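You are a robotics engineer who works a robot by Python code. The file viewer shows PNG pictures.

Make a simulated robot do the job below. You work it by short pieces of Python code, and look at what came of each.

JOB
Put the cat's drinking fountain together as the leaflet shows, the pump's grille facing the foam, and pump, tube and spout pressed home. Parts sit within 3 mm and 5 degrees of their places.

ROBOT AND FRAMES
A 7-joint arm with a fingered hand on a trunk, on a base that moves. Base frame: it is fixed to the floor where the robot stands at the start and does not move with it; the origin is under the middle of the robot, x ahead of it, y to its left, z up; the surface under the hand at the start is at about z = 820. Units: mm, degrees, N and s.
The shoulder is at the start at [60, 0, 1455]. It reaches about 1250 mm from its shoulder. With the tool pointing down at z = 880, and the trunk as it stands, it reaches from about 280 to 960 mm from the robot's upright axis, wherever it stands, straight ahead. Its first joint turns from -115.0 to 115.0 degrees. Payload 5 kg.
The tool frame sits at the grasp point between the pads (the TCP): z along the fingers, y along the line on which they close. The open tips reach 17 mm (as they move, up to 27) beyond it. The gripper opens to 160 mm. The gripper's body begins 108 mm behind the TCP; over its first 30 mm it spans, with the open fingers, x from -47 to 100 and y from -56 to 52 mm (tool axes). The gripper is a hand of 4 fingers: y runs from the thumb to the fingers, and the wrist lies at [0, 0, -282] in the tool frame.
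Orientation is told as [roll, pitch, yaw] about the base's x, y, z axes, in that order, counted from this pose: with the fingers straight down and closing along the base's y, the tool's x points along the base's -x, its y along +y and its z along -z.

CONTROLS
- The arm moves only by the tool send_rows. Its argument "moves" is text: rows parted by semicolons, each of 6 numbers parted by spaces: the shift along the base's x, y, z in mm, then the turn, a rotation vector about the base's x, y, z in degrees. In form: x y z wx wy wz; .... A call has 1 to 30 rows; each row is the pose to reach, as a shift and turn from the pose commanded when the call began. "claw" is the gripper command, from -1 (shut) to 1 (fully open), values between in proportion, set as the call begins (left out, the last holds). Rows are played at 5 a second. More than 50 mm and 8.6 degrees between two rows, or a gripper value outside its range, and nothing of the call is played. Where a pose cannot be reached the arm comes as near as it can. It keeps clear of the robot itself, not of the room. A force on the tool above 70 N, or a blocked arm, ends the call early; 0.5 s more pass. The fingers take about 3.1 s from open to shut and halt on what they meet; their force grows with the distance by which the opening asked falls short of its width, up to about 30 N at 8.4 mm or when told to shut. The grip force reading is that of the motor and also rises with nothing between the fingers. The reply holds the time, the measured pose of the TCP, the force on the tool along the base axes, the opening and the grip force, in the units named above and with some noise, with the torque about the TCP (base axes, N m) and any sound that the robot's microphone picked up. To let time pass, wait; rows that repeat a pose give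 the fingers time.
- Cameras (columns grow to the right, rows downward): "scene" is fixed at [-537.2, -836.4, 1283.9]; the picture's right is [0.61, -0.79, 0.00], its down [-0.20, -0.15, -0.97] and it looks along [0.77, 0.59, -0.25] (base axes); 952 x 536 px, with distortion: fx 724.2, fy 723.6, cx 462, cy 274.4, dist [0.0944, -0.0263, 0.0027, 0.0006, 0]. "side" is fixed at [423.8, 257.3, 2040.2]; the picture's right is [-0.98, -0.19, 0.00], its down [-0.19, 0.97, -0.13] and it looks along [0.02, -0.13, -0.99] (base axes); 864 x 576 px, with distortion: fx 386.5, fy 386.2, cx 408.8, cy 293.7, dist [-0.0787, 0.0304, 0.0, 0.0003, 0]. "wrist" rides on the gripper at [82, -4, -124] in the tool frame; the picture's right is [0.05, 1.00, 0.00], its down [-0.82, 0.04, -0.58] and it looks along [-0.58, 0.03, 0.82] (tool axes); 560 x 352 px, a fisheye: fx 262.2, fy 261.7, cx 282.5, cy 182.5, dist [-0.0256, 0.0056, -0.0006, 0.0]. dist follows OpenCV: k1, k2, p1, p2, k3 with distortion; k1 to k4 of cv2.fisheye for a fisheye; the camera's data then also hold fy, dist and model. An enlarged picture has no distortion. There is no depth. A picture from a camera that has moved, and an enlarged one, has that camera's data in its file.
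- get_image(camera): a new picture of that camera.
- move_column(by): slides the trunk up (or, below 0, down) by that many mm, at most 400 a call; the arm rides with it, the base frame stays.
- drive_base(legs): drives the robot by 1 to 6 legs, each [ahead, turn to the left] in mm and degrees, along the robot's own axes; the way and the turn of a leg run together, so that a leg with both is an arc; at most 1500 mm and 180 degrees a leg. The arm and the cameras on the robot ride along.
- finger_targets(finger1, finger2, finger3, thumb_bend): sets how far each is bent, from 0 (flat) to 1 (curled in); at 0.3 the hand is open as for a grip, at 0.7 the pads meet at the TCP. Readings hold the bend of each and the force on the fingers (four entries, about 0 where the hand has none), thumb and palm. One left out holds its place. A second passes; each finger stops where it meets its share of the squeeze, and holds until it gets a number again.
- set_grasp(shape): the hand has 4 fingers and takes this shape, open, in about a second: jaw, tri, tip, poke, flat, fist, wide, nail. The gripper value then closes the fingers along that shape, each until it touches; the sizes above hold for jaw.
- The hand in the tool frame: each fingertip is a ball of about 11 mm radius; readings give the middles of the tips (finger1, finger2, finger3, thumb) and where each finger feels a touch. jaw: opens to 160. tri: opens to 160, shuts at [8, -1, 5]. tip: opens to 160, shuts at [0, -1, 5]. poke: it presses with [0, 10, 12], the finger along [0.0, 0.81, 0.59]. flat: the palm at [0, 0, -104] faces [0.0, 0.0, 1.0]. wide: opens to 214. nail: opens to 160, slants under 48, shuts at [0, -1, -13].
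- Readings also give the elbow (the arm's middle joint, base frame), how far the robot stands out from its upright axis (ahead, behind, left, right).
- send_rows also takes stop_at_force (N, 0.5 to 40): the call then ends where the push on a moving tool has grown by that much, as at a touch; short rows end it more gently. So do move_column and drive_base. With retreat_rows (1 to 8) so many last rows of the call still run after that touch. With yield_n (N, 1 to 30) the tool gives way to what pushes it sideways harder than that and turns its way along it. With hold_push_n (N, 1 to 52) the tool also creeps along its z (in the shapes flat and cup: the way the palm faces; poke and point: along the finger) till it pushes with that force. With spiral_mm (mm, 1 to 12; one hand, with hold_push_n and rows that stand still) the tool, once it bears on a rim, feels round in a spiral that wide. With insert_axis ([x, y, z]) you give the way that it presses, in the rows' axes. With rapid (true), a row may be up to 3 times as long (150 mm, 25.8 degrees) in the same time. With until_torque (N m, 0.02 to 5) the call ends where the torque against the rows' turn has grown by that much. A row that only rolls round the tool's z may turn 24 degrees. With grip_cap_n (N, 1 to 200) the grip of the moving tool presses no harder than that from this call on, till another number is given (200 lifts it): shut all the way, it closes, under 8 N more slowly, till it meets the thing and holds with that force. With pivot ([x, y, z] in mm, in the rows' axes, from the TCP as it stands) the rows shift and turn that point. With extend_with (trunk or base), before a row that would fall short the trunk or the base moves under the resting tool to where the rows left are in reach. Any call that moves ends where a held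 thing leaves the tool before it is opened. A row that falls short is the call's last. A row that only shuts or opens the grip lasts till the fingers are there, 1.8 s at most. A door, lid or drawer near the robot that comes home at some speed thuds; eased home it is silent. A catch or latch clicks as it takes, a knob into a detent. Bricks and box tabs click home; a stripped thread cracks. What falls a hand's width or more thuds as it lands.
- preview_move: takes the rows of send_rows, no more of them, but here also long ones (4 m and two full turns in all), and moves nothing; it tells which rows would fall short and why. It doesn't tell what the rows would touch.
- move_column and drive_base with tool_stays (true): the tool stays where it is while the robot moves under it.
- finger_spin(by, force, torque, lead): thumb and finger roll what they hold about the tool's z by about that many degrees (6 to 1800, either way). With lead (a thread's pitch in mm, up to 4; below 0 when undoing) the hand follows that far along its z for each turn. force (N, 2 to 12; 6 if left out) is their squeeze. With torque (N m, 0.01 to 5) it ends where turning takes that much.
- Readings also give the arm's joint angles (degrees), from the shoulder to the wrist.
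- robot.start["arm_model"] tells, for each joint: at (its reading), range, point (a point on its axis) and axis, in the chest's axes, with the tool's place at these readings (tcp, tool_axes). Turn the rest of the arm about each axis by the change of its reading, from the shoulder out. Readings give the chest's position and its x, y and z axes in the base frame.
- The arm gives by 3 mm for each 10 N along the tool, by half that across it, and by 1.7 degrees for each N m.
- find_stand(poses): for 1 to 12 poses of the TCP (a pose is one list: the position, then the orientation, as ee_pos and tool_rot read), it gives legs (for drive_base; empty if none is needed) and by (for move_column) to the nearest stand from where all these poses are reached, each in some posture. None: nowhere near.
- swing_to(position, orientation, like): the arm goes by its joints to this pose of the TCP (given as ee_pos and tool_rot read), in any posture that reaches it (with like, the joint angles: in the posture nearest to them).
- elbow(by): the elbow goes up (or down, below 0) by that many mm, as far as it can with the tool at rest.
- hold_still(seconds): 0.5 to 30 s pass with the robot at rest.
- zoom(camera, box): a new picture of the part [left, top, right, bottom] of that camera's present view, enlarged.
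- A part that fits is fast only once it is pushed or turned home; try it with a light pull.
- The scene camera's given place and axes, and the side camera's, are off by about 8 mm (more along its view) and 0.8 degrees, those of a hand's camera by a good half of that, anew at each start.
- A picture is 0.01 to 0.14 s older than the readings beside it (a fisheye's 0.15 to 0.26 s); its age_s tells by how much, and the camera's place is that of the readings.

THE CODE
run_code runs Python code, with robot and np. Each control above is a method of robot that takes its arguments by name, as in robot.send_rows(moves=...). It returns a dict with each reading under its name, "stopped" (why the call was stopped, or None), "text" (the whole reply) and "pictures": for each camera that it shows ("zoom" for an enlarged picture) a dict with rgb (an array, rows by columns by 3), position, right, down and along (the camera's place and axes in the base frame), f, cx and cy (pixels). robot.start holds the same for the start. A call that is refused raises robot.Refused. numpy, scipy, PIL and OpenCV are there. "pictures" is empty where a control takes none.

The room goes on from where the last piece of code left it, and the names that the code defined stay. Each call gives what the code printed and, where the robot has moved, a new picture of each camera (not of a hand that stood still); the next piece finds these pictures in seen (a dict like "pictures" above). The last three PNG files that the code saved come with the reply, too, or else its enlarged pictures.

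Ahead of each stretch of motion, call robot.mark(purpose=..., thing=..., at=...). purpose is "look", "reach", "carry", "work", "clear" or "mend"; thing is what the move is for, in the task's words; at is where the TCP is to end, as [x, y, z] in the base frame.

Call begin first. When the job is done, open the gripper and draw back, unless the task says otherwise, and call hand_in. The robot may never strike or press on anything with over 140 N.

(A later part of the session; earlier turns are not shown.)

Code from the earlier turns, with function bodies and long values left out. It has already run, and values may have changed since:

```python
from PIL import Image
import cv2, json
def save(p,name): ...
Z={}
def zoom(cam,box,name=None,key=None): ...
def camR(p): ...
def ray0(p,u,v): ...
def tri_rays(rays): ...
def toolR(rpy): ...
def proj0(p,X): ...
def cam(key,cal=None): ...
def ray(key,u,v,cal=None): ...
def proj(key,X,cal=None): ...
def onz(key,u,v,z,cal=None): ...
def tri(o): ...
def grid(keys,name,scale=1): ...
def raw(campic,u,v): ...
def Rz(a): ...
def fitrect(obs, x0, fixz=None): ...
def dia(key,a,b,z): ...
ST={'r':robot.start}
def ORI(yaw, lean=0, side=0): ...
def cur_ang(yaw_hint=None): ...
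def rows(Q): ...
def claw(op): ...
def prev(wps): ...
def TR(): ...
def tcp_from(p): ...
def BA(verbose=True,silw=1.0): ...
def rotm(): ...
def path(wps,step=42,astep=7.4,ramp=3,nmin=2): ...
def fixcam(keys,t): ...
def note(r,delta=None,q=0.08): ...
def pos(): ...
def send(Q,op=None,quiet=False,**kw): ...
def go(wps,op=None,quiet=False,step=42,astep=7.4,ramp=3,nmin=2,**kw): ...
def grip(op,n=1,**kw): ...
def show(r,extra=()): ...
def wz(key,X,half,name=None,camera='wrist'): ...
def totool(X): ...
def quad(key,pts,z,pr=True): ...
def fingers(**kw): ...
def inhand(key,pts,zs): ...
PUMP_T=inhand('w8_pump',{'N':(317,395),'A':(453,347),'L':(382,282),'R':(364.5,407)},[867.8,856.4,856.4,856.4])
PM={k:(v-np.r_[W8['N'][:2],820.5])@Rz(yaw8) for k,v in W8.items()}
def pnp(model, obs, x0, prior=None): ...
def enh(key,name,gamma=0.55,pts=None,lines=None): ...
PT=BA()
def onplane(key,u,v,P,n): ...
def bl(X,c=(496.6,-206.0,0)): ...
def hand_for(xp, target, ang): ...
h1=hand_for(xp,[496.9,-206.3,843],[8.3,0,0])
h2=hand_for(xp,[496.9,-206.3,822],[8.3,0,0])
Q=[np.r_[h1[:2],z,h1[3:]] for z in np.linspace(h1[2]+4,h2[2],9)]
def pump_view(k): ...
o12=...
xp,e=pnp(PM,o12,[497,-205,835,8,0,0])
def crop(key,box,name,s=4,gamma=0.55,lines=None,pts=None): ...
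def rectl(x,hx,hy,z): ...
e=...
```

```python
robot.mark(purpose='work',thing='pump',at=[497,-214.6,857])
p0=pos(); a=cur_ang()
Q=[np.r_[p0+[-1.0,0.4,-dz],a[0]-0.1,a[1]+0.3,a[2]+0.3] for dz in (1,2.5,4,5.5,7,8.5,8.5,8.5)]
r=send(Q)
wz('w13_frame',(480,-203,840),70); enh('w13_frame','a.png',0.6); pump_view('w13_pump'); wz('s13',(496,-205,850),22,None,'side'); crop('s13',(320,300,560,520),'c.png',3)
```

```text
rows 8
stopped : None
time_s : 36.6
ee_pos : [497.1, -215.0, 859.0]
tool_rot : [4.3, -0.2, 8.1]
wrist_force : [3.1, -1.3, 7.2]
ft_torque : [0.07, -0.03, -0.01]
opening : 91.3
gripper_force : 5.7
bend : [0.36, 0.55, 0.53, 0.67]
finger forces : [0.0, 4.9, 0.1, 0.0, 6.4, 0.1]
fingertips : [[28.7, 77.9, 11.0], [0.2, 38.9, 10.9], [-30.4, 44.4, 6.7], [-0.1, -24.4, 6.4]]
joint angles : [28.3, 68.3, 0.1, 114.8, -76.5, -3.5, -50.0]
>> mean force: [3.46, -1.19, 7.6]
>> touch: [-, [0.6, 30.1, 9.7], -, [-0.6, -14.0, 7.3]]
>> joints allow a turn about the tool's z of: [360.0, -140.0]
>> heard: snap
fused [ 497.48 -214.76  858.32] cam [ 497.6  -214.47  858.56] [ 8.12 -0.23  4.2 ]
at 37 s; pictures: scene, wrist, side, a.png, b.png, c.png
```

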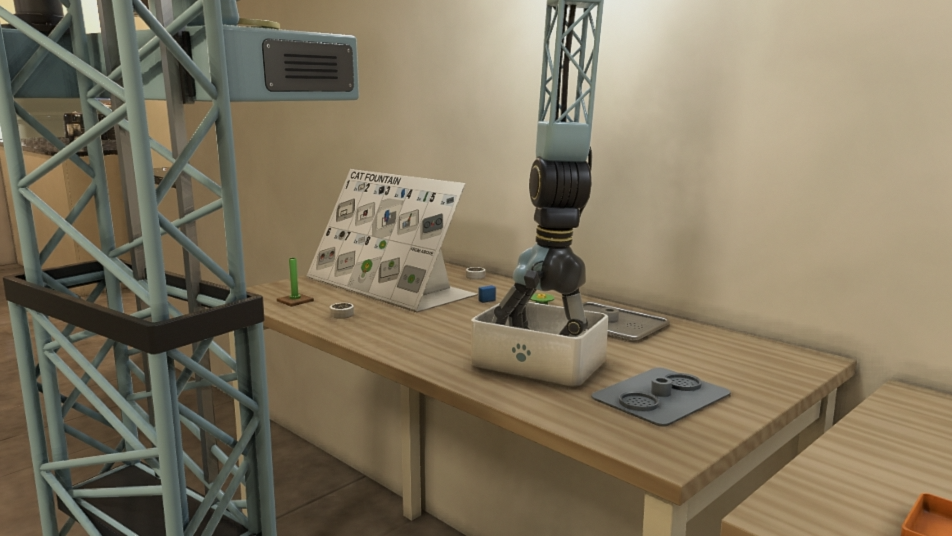

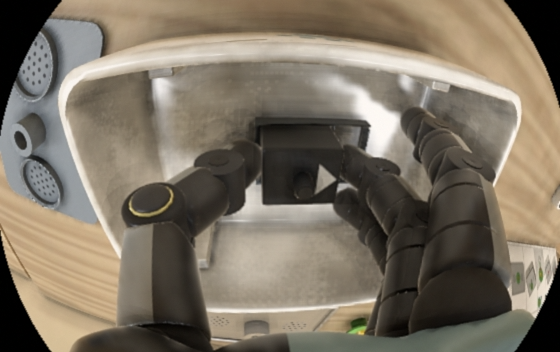

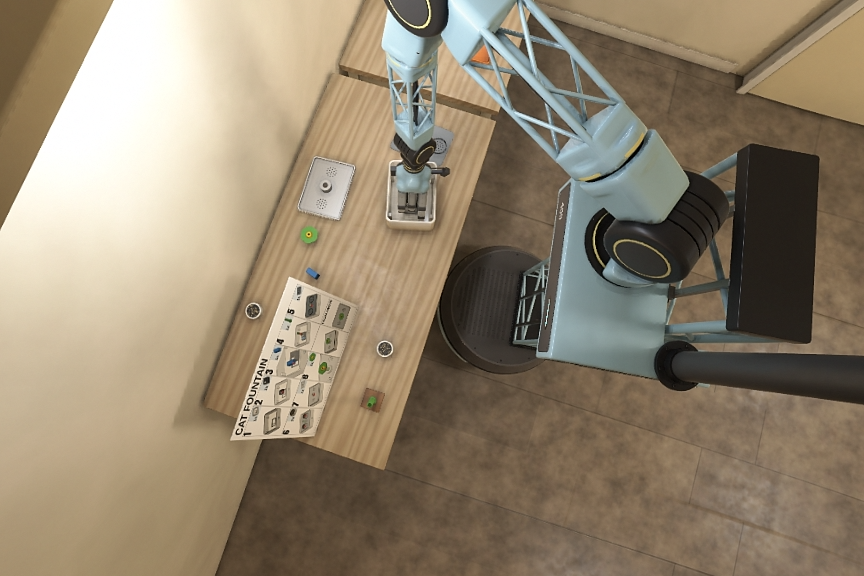

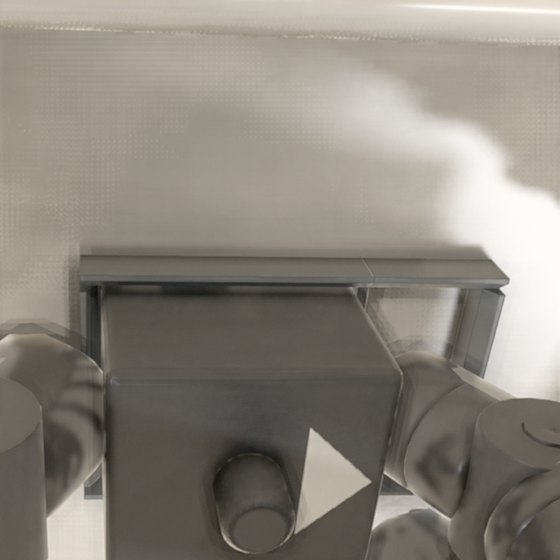

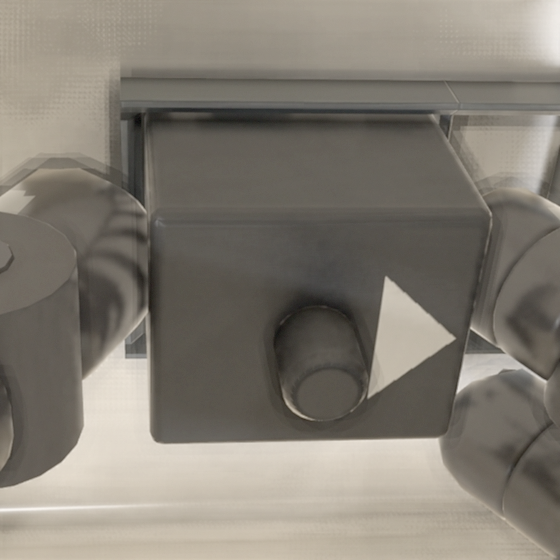

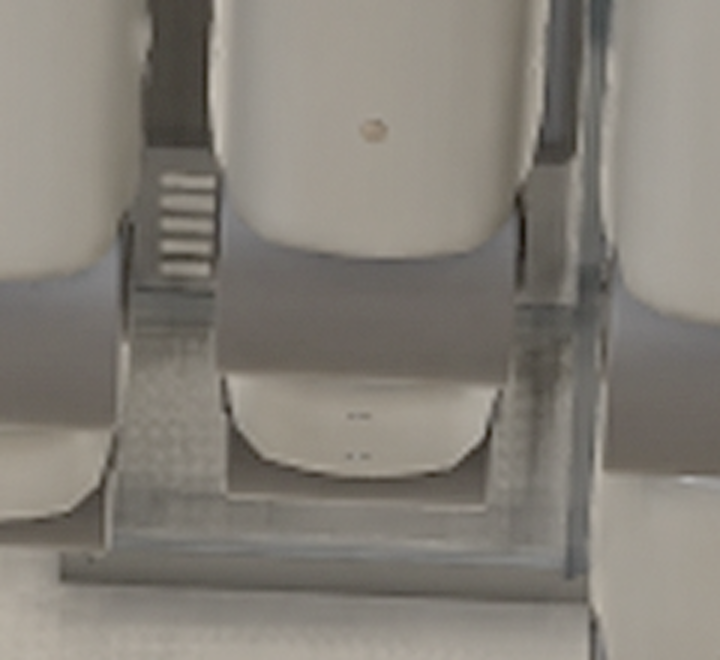

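```python
o13=[('w13_pump',k,*v) for k,v in {'N':(329,393),'A':(456,338),'L':(386,275),'R':(368,400),'t1':(153,212),'t2':(490,211),'t3':(447,434),'t4':(153,441)}.items()]
xp,e=pnp(PM,o13,[497,-205,831,8,0,0]); print(xp,e,bl(xp[:3]))
p0=pos(); a=cur_ang()
r=send([np.r_[p0+[0.6,0,dz],a] for dz in (3,5.5,7.5,7.5,7.5)])
pump_view('w14_pump')
```

```text
[ 497.97 -206.16  830.93    8.34    0.15    0.56] 0.12781785991692413 [  1.33  -0.35 830.93]
rows 5
stopped : None
time_s : 38.1
ee_pos : [497.2, -214.8, 860.8]
tool_rot : [4.1, 0.0, 8.1]
wrist_force : [-1.7, 1.2, -5.7]
ft_torque : [-0.05, 0.03, 0.03]
opening : 83.3
gripper_force : 4.7
bend : [0.4, 0.55, 0.53, 0.67]
finger forces : [0.0, 4.4, 0.0, 0.0, 3.2, 0.1]
fingertips : [[30.9, 68.5, 10.7], [0.2, 38.9, 10.9], [-30.4, 44.4, 6.7], [-0.1, -24.4, 6.4]]
joint angles : [29.1, 67.9, 1.0, 115.0, -77.1, -2.4, -49.8]
>> mean force: [-0.61, 0.86, -5.92]
>> touch: [-, [0.6, 30.1, 11.2], -, [0.1, -13.4, 7.5]]
>> joints allow a turn about the tool's z of: [360.0, -140.0]
fused [ 497.41 -214.73  861.67] cam [ 496.93 -214.58  861.59] [8.3  0.01 4.11]
at 38 s; pictures: scene, wrist, side, b.png
```

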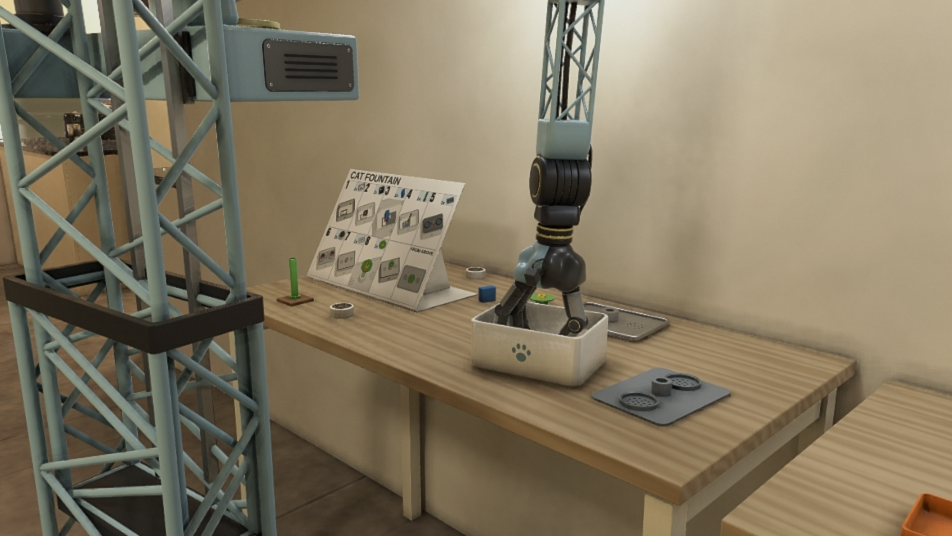

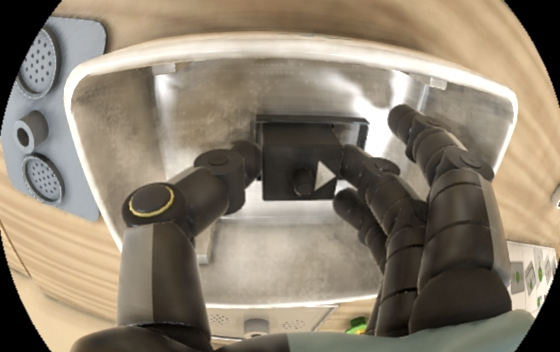

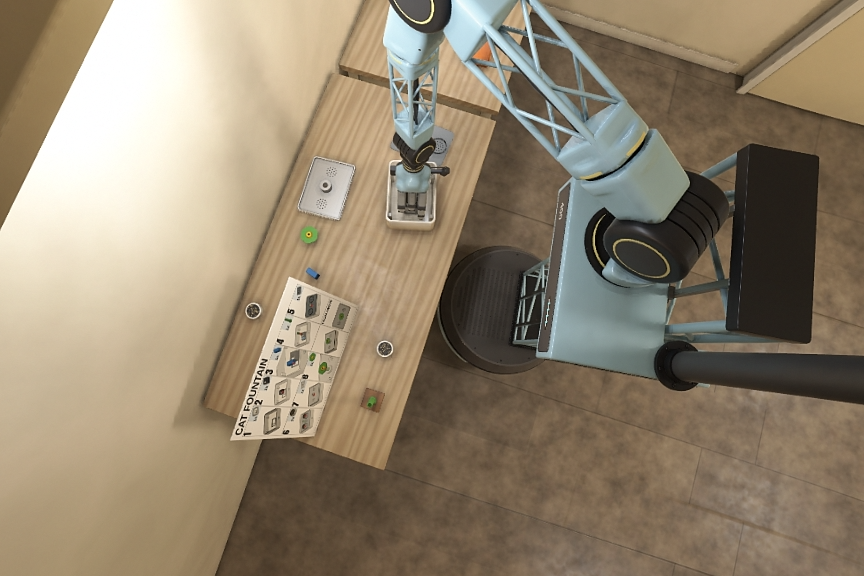

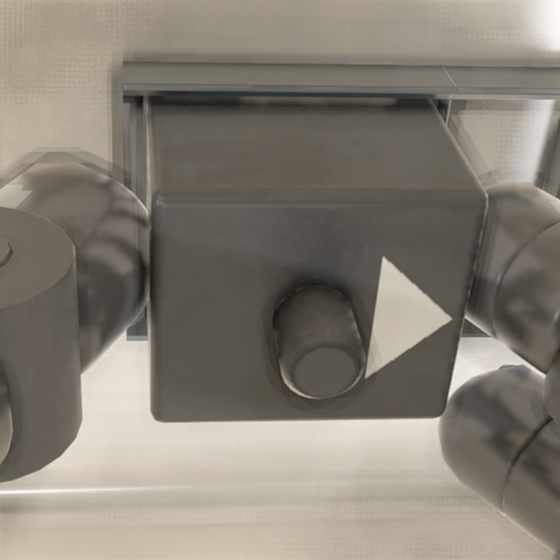

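```python
PUMP=xp.copy()
robot.mark(purpose='clear',thing='pump',at=[520,-195,945])
r=fingers(finger2=0.5,thumb_bend=0.61)
print(r['finger forces'])
if max(r['finger forces'])<1.5:
    p0=pos()
    r=go([(p0[0],p0[1]+1.5,885,8.3,0,2.5),(503,-205,925,4,0,0),(520,-192,948,-8,0,0)],step=25,ramp=2)
wz('w15_frame',(490,-200,850),60); enh('w15_frame','a.png',0.6)
zoom('scene',[390,165,520,320],'b.png','c_leaf'); zoom('side',[270,255,370,320],'c.png','s_leaf')
```

```text
stopped : None
time_s : 39.4
ee_pos : [498.4, -215.7, 863.8]
tool_rot : [4.1, -0.1, 8.1]
wrist_force : [-0.4, 0.6, 0.2]
ft_torque : [-0.01, 0.01, 0.01]
opening : 83.7
gripper_force : 0.1
bend : [0.44, 0.48, 0.53, 0.61]
finger forces : [0.0, 0.1, 0.0, 0.0, 0.1, 0.0]
fingertips : [[30.2, 61.7, 9.4], [0.7, 54.2, 8.0], [-30.4, 44.4, 6.7], [-0.5, -30.5, 4.2]]
joint angles : [29.6, 67.8, 1.5, 115.1, -77.4, -2.0, -49.8]
>> mean force: [-0.29, 0.35, -1.23]
fused [ 497.54 -214.92  863.48] cam [ 497.3 -215.1  863.7] [ 8.22 -0.05  4.14]
[0.0, 0.1, 0.0, 0.0, 0.1, 0.0]
rows 6
stopped : None
time_s : 41.1
ee_pos : [519.4, -192.6, 946.5]
tool_rot : [-0.4, -0.3, -8.1]
wrist_force : [-0.2, -0.3, 0.6]
ft_torque : [0.03, -0.02, 0.0]
opening : 68.8
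gripper_force : 0.2
bend : [0.52, 0.5, 0.53, 0.61]
finger forces : [0.0, 0.1, 0.0, 0.0, 0.1, 0.1]
fingertips : [[30.1, 46.9, 6.0], [0.0, 49.7, 5.2], [-30.4, 44.4, 6.7], [-0.5, -30.5, 4.2]]
joint angles : [24.0, 57.6, 1.5, 121.3, -64.2, 1.7, -40.8]
>> joints allow a turn about the tool's z of: [360.0, -230.0]
fused [ 519.9  -192.13  947.64] cam [ 520.03 -192.14  947.45] [-8.06 -0.26 -0.27]
at 41 s; pictures: scene, wrist, side, a.png, b.png, c.png
```

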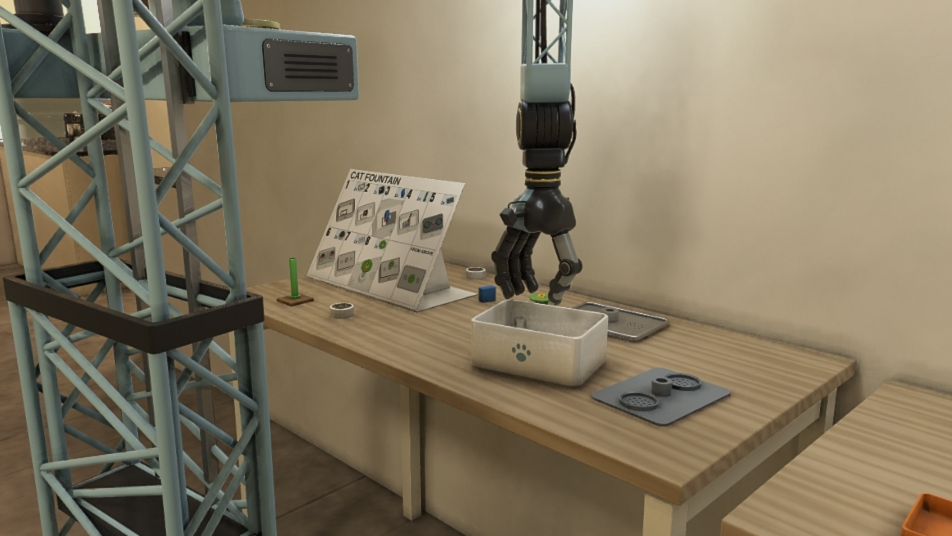

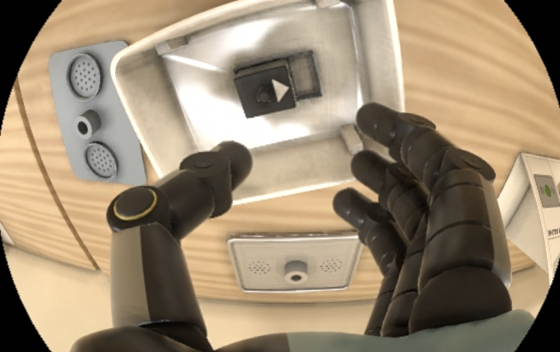

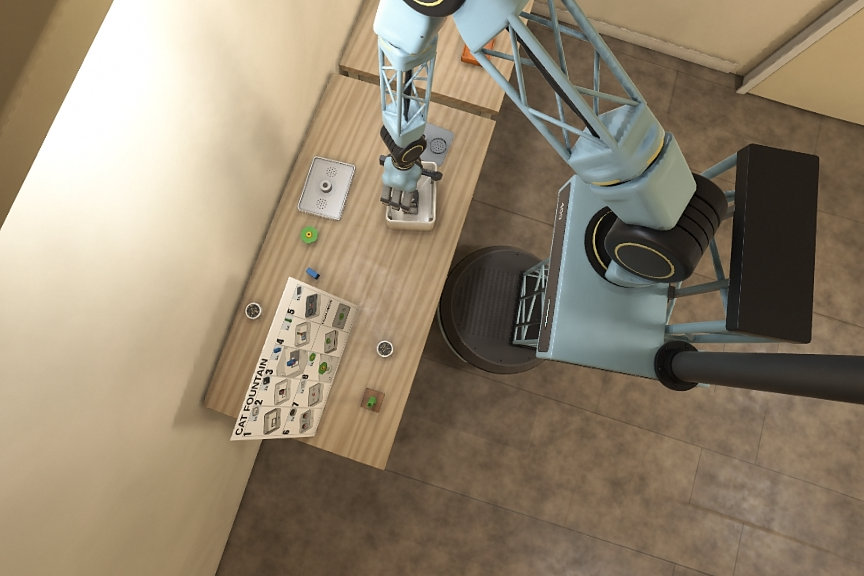

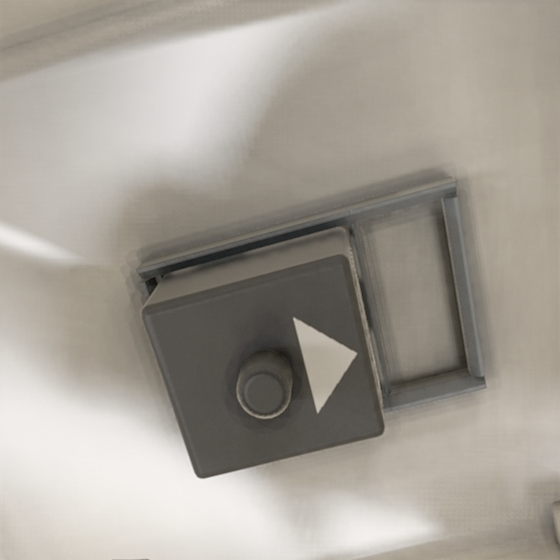

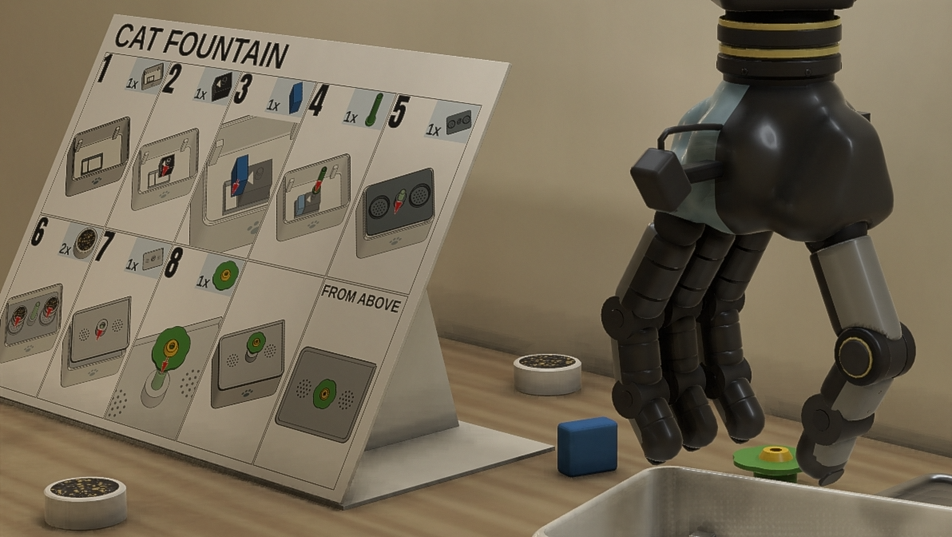

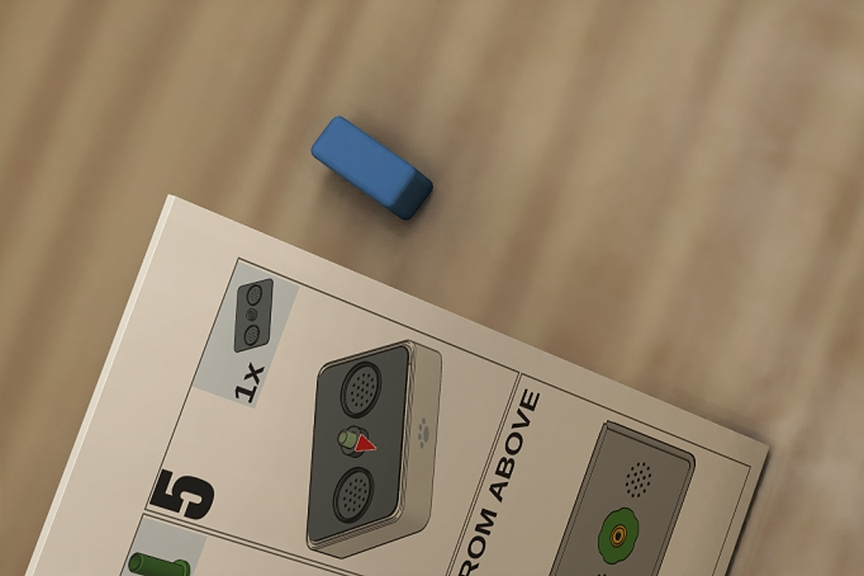

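```python
print('leaf TR',tri([('c_leaf',510,63),('s_leaf',171,196)]),'BR',tri([('c_leaf',342,503),('s_leaf',769,445)]))
print('base corner',onz('c_leaf',554,448,824),'support foot',onz('c_leaf',459,426,824),onz('c_leaf',366,449,824))
o15=[('w15_frame',k,*v) for k,v in {'N':(263,393),'A':(357,353),'L':(292.5,317),'R':(317,414),'t1':(143,310),'t2':(348,254),'t3':(384,433),'t4':(199,477)}.items()]
x15,e=pnp(PM,o15,[497,-205,831,8,0,0],prior=lambda x:[x[4]*2,x[5]*2]); print(x15,e)
for n,o in [('B',[('w15_frame',456,180),('s_frame',505,456),('w12_frame',499,280),('w10_fr2',527,302)]),('C',[('w15_frame',486,387),('s_frame',316,447)])]: X,e=tri(o); print(n,X,bl(X),e)
print([bl(onz('w15_frame',u,v,z)) for u,v,z in [(456,180,840),(486,387,840),(437,212,831),(466,366,831),(392,383,831),(371,300,835),(361,300,835)]])
F=quad('s_leaf',[(338,113),(418,168),(390,203),(308,151)],853.5); print(tri([('s_leaf',363.5,159),('c_foam',322,281)]))
FO=np.array([756.2,90.9])
Q=path([(640,-90,945,-60,3,0),(738,35,920,-108,7,0),(753,83,888,-112.3,7,0)],step=36,astep=6.5); print(len(Q))
Q=np.vstack([Q,[[756,91,853,-112.3,7,0]]]); print(robot.preview_move(moves=rows(Q))['text'])
```

```text
leaf TR (array([ 744.35,  144.05, 1085.72]), [0.5269441145196104, 0.5269441145197156]) BR (array([595.11, 163.13, 825.72]), [0.2736675741730908, 0.2736675741731667])
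base corner [779.53 135.17 824.  ] support foot [784.52 220.75 824.  ] [701.66 234.55 824.  ]
[ 496.95 -205.53  828.2     7.86    0.      0.05] 0.27284451972192697
B [ 467.36 -162.84  840.73] [-22.71  46.92 840.73] [1.3753703034427207, 0.49823444220779883, 0.9123545370533878, 0.5054784708677165]
C [ 511.13 -156.13  842.69] [ 21.58  47.25 842.69] [0.6640798580231503, 0.6640798580231208]
[array([-23.28,  48.19, 840.  ]), array([ 21.87,  47.85, 840.  ]), array([-16.85,  43.76, 831.  ]), array([ 18.47,  44.63, 831.  ]), array([ 18.06,  25.97, 831.  ]), array([ -3.05,  25.13, 835.  ]), array([ -3.61,  22.85, 835.  ])]
s_leaf [756.82  90.31 853.5 ] [36.0, 16.2, 35.9, 17.5] [156.3, 63.6, -21.6, -115.8]
(array([756.32,  90.72, 854.69]), [0.18467603601144303, 0.18467603601144236])
20
every row is in reach
fingertips at the last pose, as now bent (base frame): [[811.0, 102.0, 850.0], [802.0, 73.0, 847.0], [785.0, 48.0, 842.0], [727.0, 104.0, 848.0]]
at 41 s; pictures: scene, wrist, side
```

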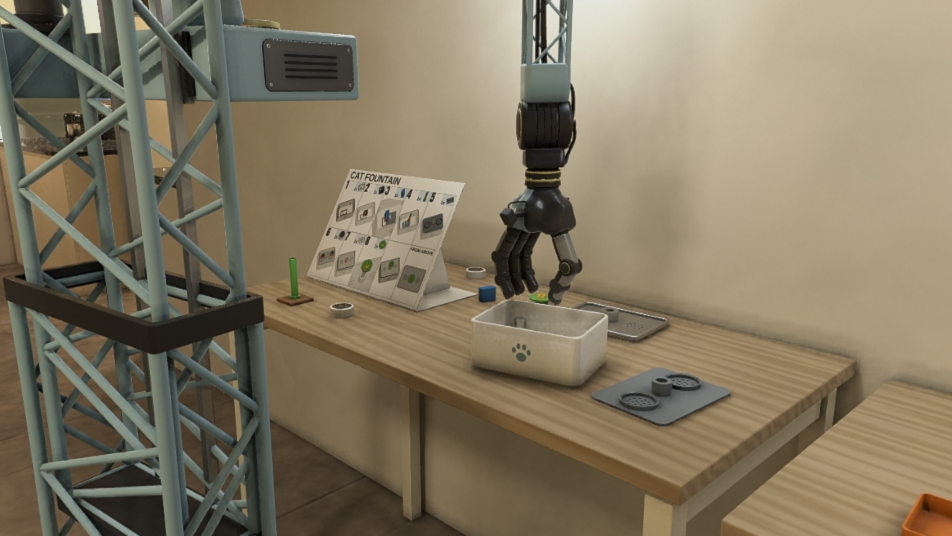

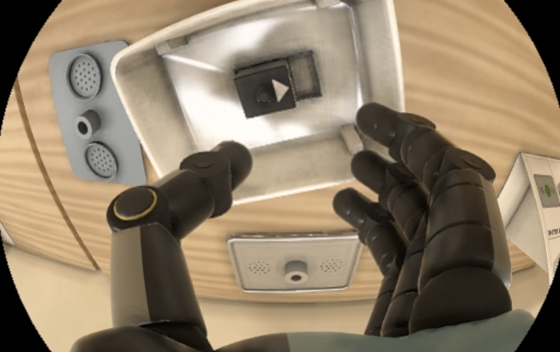

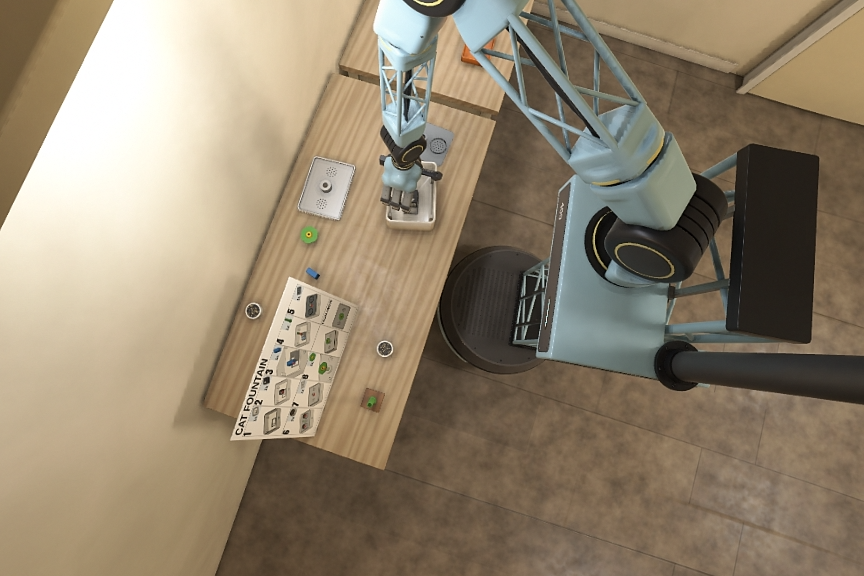

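```python
robot.mark(purpose='reach',thing='foam',at=[756,90,853])
r=note(robot.set_grasp(shape='tip'),np.zeros(3),q=0.01); show(r)
r=go([(640,-100,940,-58,5,0),(742,18,903,-106,10,0),(755,84,882,-112.7,10,0)],op=54,step=36,astep=6.5)
wz('w16_foam',(756.3,90.7,840),50); enh('w16_foam','a.png',0.8); wz('c16',(756,91,960),110,'b.png','scene'); wz('s16',(756,110,1000),50,'c.png','side')
```

```text
stopped : None
time_s : 42.0
ee_pos : [519.0, -192.5, 946.5]
tool_rot : [-0.4, -0.3, -8.0]
wrist_force : [-1.3, -0.4, -0.4]
ft_torque : [-0.03, -0.01, -0.03]
opening : 158.8
gripper_force : 0.2
bend : [0.06, 0.31, 0.07, 0.32]
finger forces : [0.0, 0.0, 0.0, 0.1, 0.1, 0.1]
fingertips : [[29.3, 118.5, -9.2], [-0.3, 88.3, 6.0], [-29.7, 119.0, -10.9], [-0.3, -88.5, 5.8]]
joint angles : [24.0, 57.6, 1.5, 121.4, -64.3, 1.6, -40.8]
fused [ 519.86 -192.12  947.61] cam [ 520.49 -191.72  948.56] [-7.98 -0.33 -0.31]
rows 20
stopped : None
time_s : 46.5
ee_pos : [754.5, 84.1, 881.8]
tool_rot : [0.1, 9.9, -112.7]
wrist_force : [0.2, -0.6, -0.2]
ft_torque : [0.03, -0.01, -0.02]
opening : 54.8
gripper_force : 0.1
bend : [0.02, 0.57, 0.02, 0.56]
finger forces : [0.0, 0.0, 0.0, 0.0, 0.0, 0.1]
fingertips : [[30.4, 122.9, -13.6], [-0.2, 37.9, 6.2], [-29.9, 125.1, -15.4], [0.0, -39.6, 3.5]]
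joint angles : [4.6, 71.4, 10.8, 90.5, -4.6, 14.7, 25.8]
>> joints allow a turn about the tool's z of: [200.0, -250.0]
fused [753.87  83.67 882.14] cam [751.21  82.64 882.72] [-112.7     9.8     0.29]
at 47 s; pictures: scene, wrist, side, a.png, b.png, c.png
```

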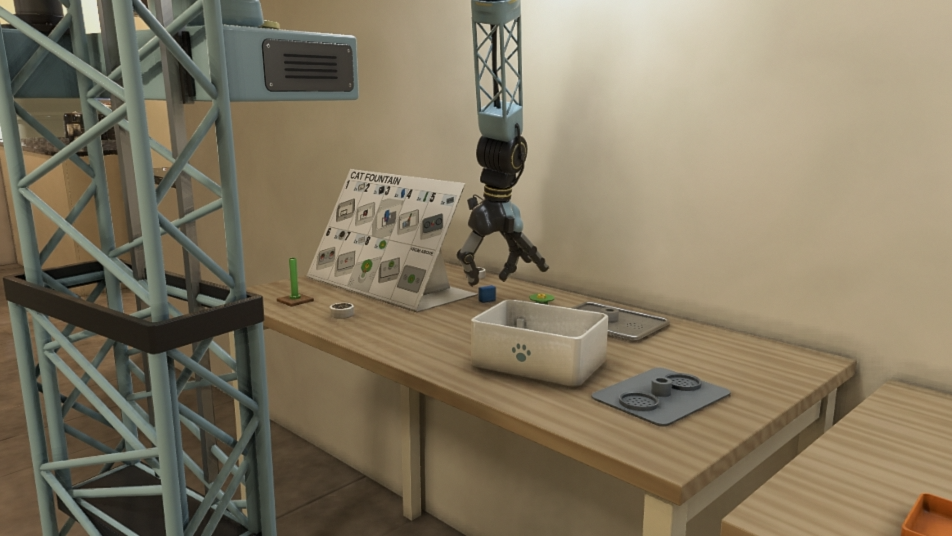

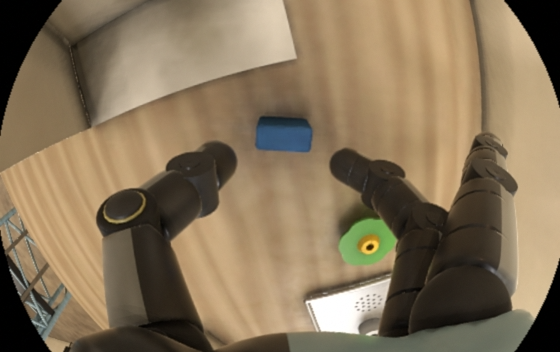

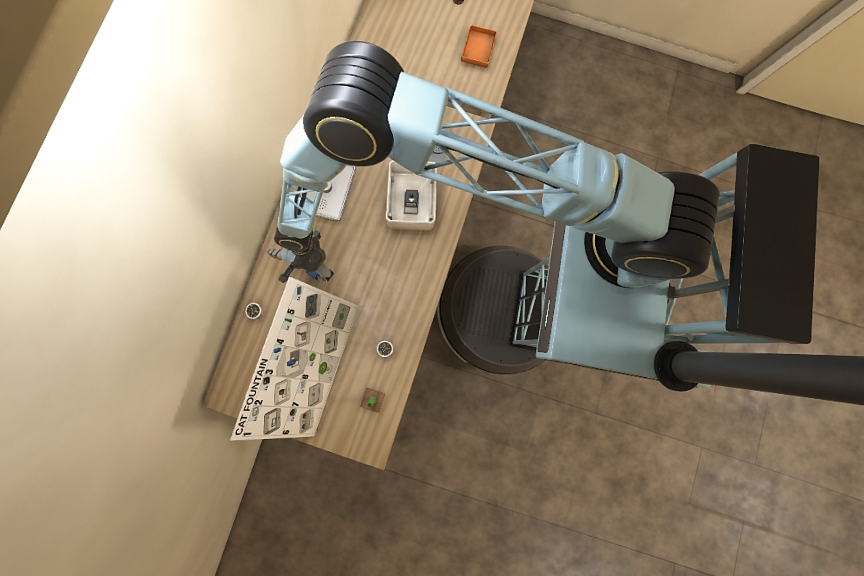

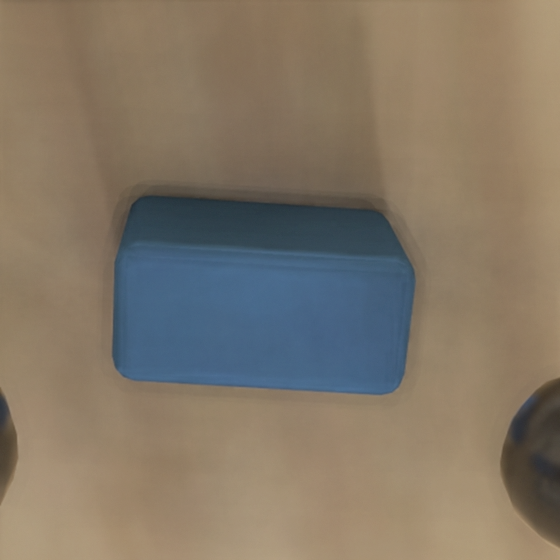

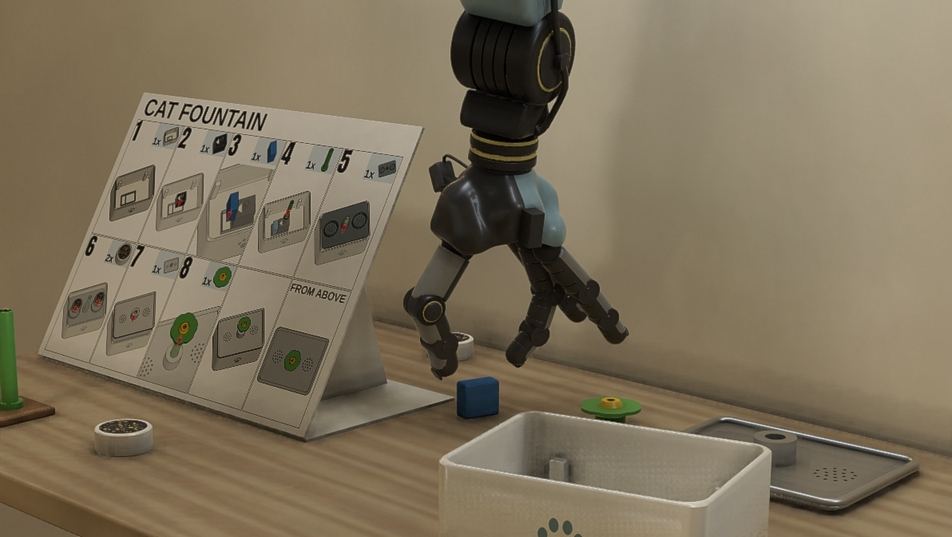

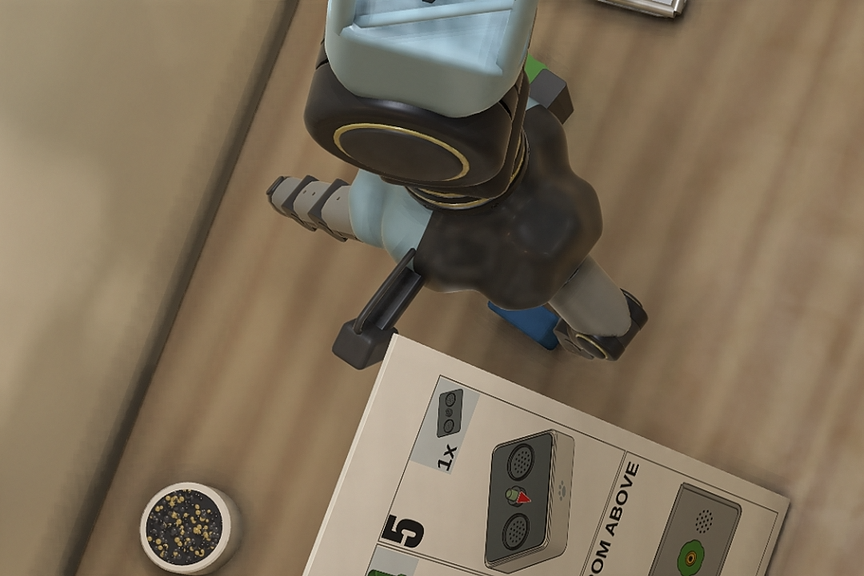

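```python
Fq=quad('w16_foam',[(115,246),(416,260),(401,395),(112,378)],853.3); print(totool(Fq.mean(0)))
print(tri([('w16_foam',260,321),('s_leaf',363.5,159),('c_foam',322,281)]))
wz('w16_sp',PT['spout'],45,'a.png'); print(proj('w16_sp',PT['spout']))
wz('c16b',(756,91,870),36,'b.png','scene'); print([proj('c16b',ST['t']+TR()@np.array(t)) for t in ST['r']['fingertips']])
```

```text
w16_foam [756.71  93.36 853.3 ] [37.2, 17.5, 37.2, 16.9] [-23.5, -113.9, 155.5, 65.8]
[ 4.98 -1.27 30.12]
(array([756.74,  91.84, 854.03]), [1.762784643056034, 1.356536376795682, 0.5848350094472637])
[233.86 262.07]
[array([780.05, 109.31]), array([598.17, 239.21]), array([896.97, 173.73]), array([379.02, 264.9 ])]
at 47 s; pictures: a.png, b.png
```

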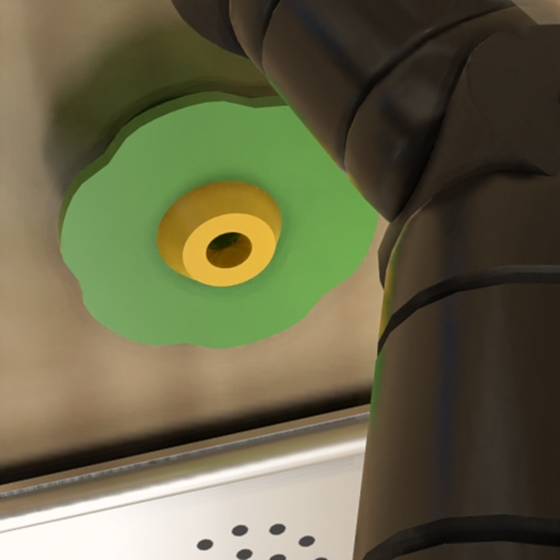

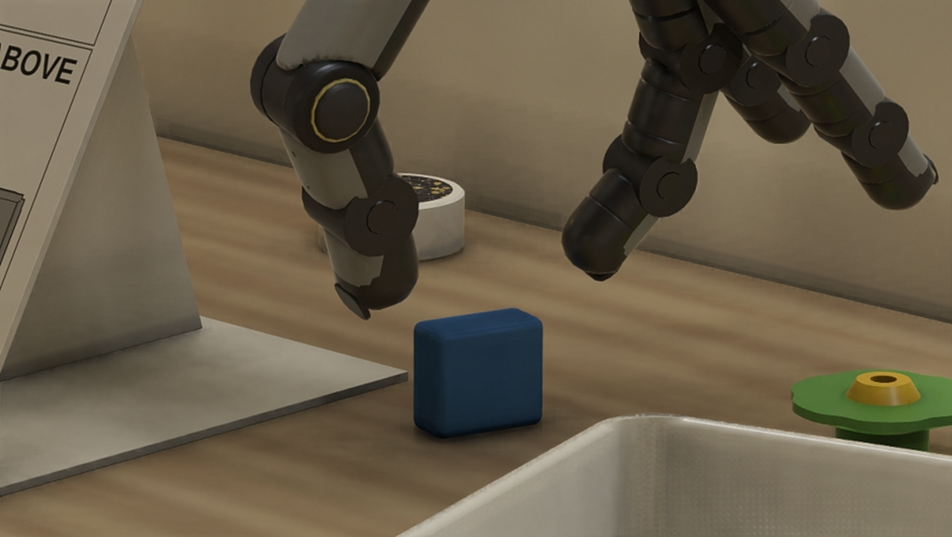

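```python
r=go([(756.0,92.5,852,-113.7,10,1.0)],step=12,ramp=1,stop_at_force=3,quiet=True); print(r['stopped'],r['ee_pos'],r['wrist_force'],r['finger forces'],ST['t'])
wz('w17_foam',(756.3,92,840),50); enh('w17_foam','a.png',0.8)
if not r['stopped']:
    r=fingers(finger2=0.76,thumb_bend=0.67)
wz('w18_foam',(756.3,92,840),50); enh('w18_foam','b.png',0.8); wz('c18',(756,91,870),36,'c.png','scene')
```

```text
None [756.3, 93.9, 852.1] [0.1, 0.2, 0.7] [0.1, 0.1, 0.0, 0.1, 0.0, 0.0] [755.94  92.78 852.29]
stopped : None
time_s : 49.5
ee_pos : [756.1, 93.8, 852.0]
tool_rot : [0.8, 10.0, -113.6]
wrist_force : [-0.2, -0.3, 2.3]
ft_torque : [0.02, 0.0, 0.02]
opening : 136.8
gripper_force : 9.1
bend : [0.02, 0.6, 0.02, 0.65]
finger forces : [0.0, 9.1, 0.0, 0.1, 9.7, 0.0]
fingertips : [[30.4, 122.9, -13.6], [0.2, 31.4, 4.7], [-29.9, 125.1, -15.4], [0.0, -24.3, 6.3]]
joint angles : [3.3, 74.5, 10.2, 88.2, -4.0, 12.9, 26.6]
>> mean force: [0.02, 0.01, 0.68]
>> touch: [-, [0.3, 23.0, 4.8], -, [0.4, -14.6, 5.4]]
fused [755.87  92.88 852.87] cam [755.33  92.43 853.24] [-113.53   10.02    0.81]
at 50 s; pictures: scene, wrist, side, a.png, b.png, c.png
```

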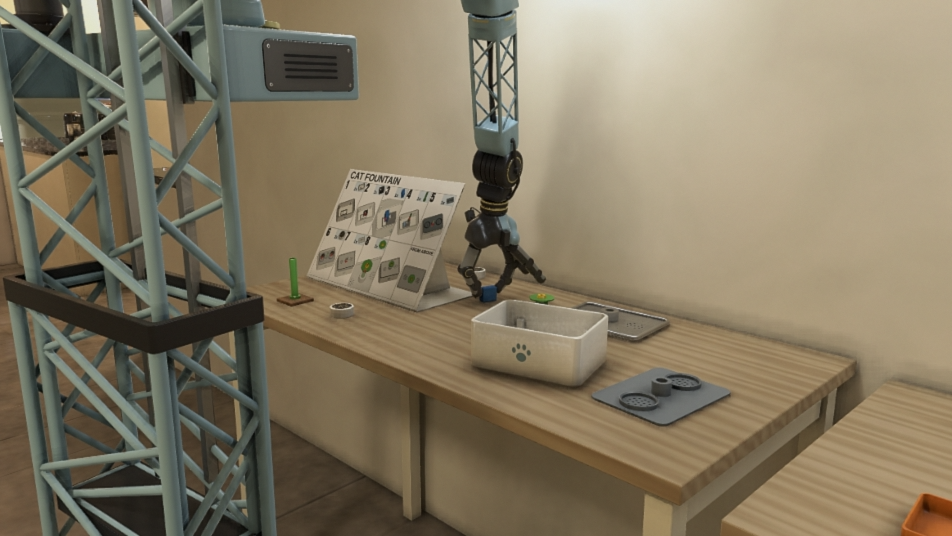

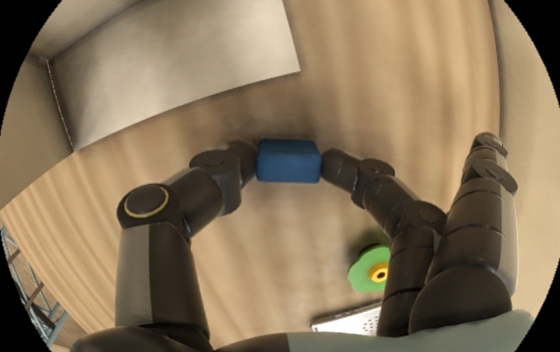

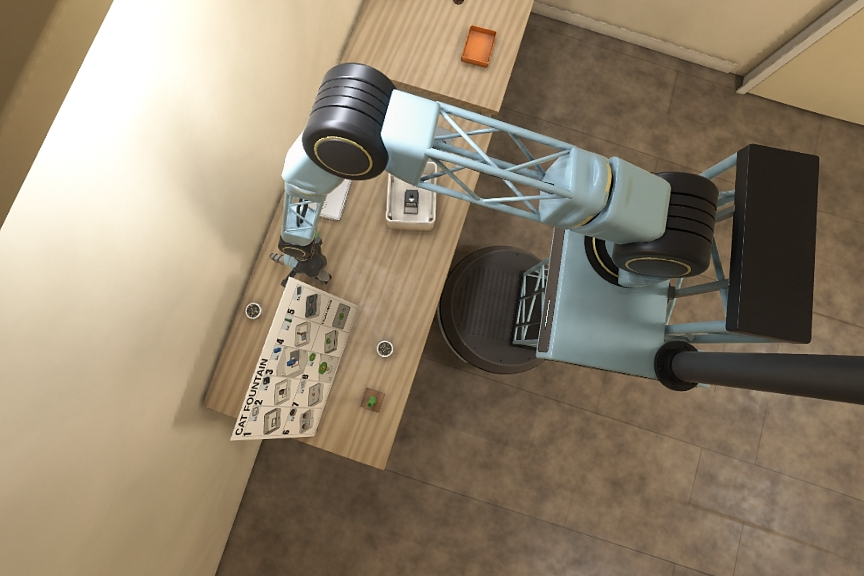

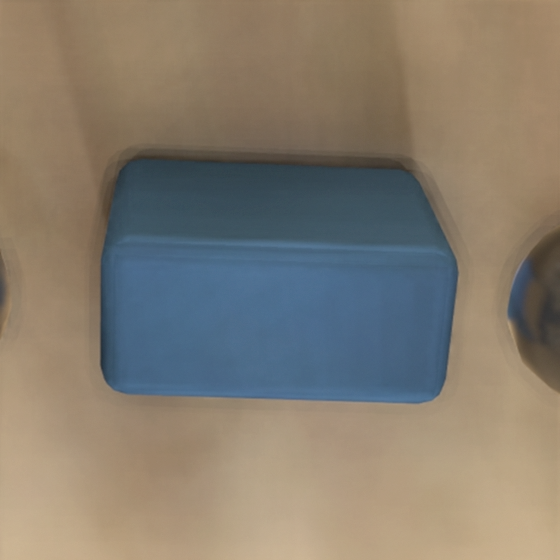

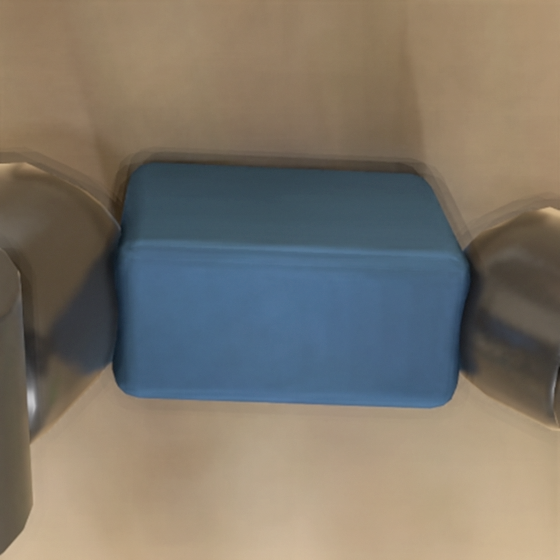

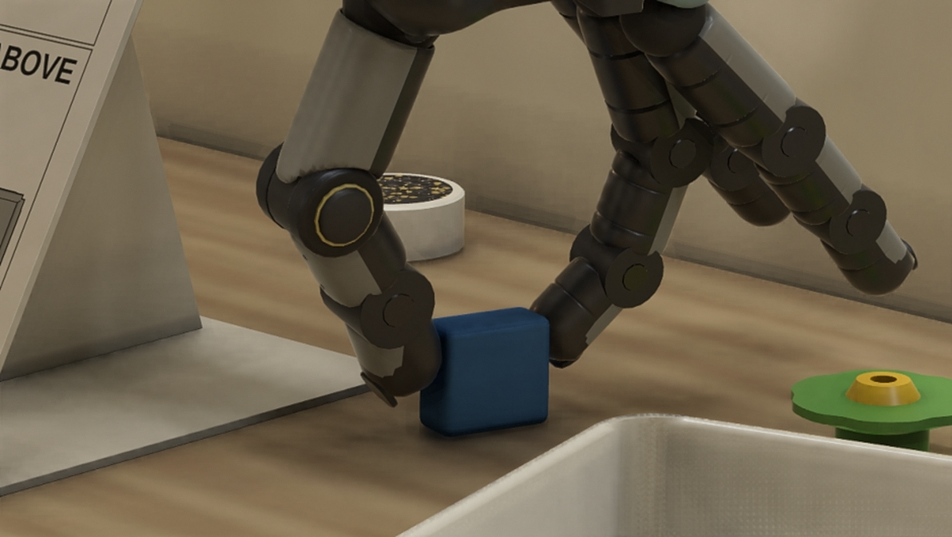

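```python
f18={'t1':((117,243),853.5),'t2':((469,252),853.5),'t3':((457,408),853.5),'t4':((113,396),853.5),'b1':((135,162),821.5),'b2':((428,173),821.5)}
W={k:onz('w18_foam',*uv,z) for k,(uv,z) in f18.items()}; print(W)
Fc=np.mean([W[k] for k in ('t1','t2','t3','t4')],0); fy=np.degrees(np.arctan2(*((W['t2']+W['t3']-W['t1']-W['t4'])[1::-1])))-90
FM={k:(v-np.r_[Fc[:2],820.5])@Rz(fy) for k,v in W.items()}; print(Fc,fy,FM,totool(Fc))
robot.mark(purpose='carry',thing='foam',at=[492,-172,868])
r=go([(753,85,868,-113.5,10,1.0),(748,68,884,-112,10,1.0)],step=12,ramp=2)
FT={k:totool(v) for k,v in {}.items()}
wz('w19_foam',ST['t']+TR()@[2,4,12],50); enh('w19_foam','b.png',0.8); wz('c19',ST['t']+[0,0,10],36,'c.png','scene')
```

```text
{'t1': array([744.19, 108.46, 853.5 ]), 't2': array([777.64,  93.84, 853.5 ]), 't3': array([770.95,  77.21, 853.5 ]), 't4': array([736.82,  92.77, 853.5 ]), 'b1': array([744.55, 108.06, 821.5 ]), 'b2': array([777.83,  93.14, 821.5 ])}
[757.4   93.07 853.5 ] -114.06418500652867 {'t1': array([ -8.67, -18.33,  33.  ]), 't2': array([-8.96, 18.17, 33.  ]), 't3': array([ 8.96, 18.84, 33.  ]), 't4': array([  8.67, -18.67,  33.  ]), 'b1': array([ -8.45, -17.84,   1.  ]), 'b2': array([-8.4 , 18.63,  1.  ])} [ 0.88  1.33 -0.46]
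rows 5
stopped : None
time_s : 51.0
ee_pos : [748.5, 67.1, 882.9]
tool_rot : [1.2, 10.1, -112.1]
wrist_force : [0.0, 1.3, -0.2]
ft_torque : [0.0, 0.0, -0.05]
opening : 134.2
gripper_force : 9.6
bend : [0.02, 0.59, 0.02, 0.65]
finger forces : [0.0, 10.0, 0.1, 0.0, 9.9, 0.1]
fingertips : [[30.4, 122.9, -13.6], [-0.2, 33.4, 6.9], [-29.9, 125.1, -15.4], [0.0, -22.5, 3.2]]
joint angles : [6.1, 70.9, 10.8, 92.2, -5.1, 12.7, 24.3]
>> touch: [-, [1.3, 27.1, 5.0], -, [0.0, -12.8, 4.1]]
>> joints allow a turn about the tool's z of: [210.0, -250.0]
fused [748.19  67.77 883.58] cam [748.74  67.39 882.36] [-112.24   10.15    1.32]
at 51 s; pictures: scene, wrist, side, b.png, c.png
```

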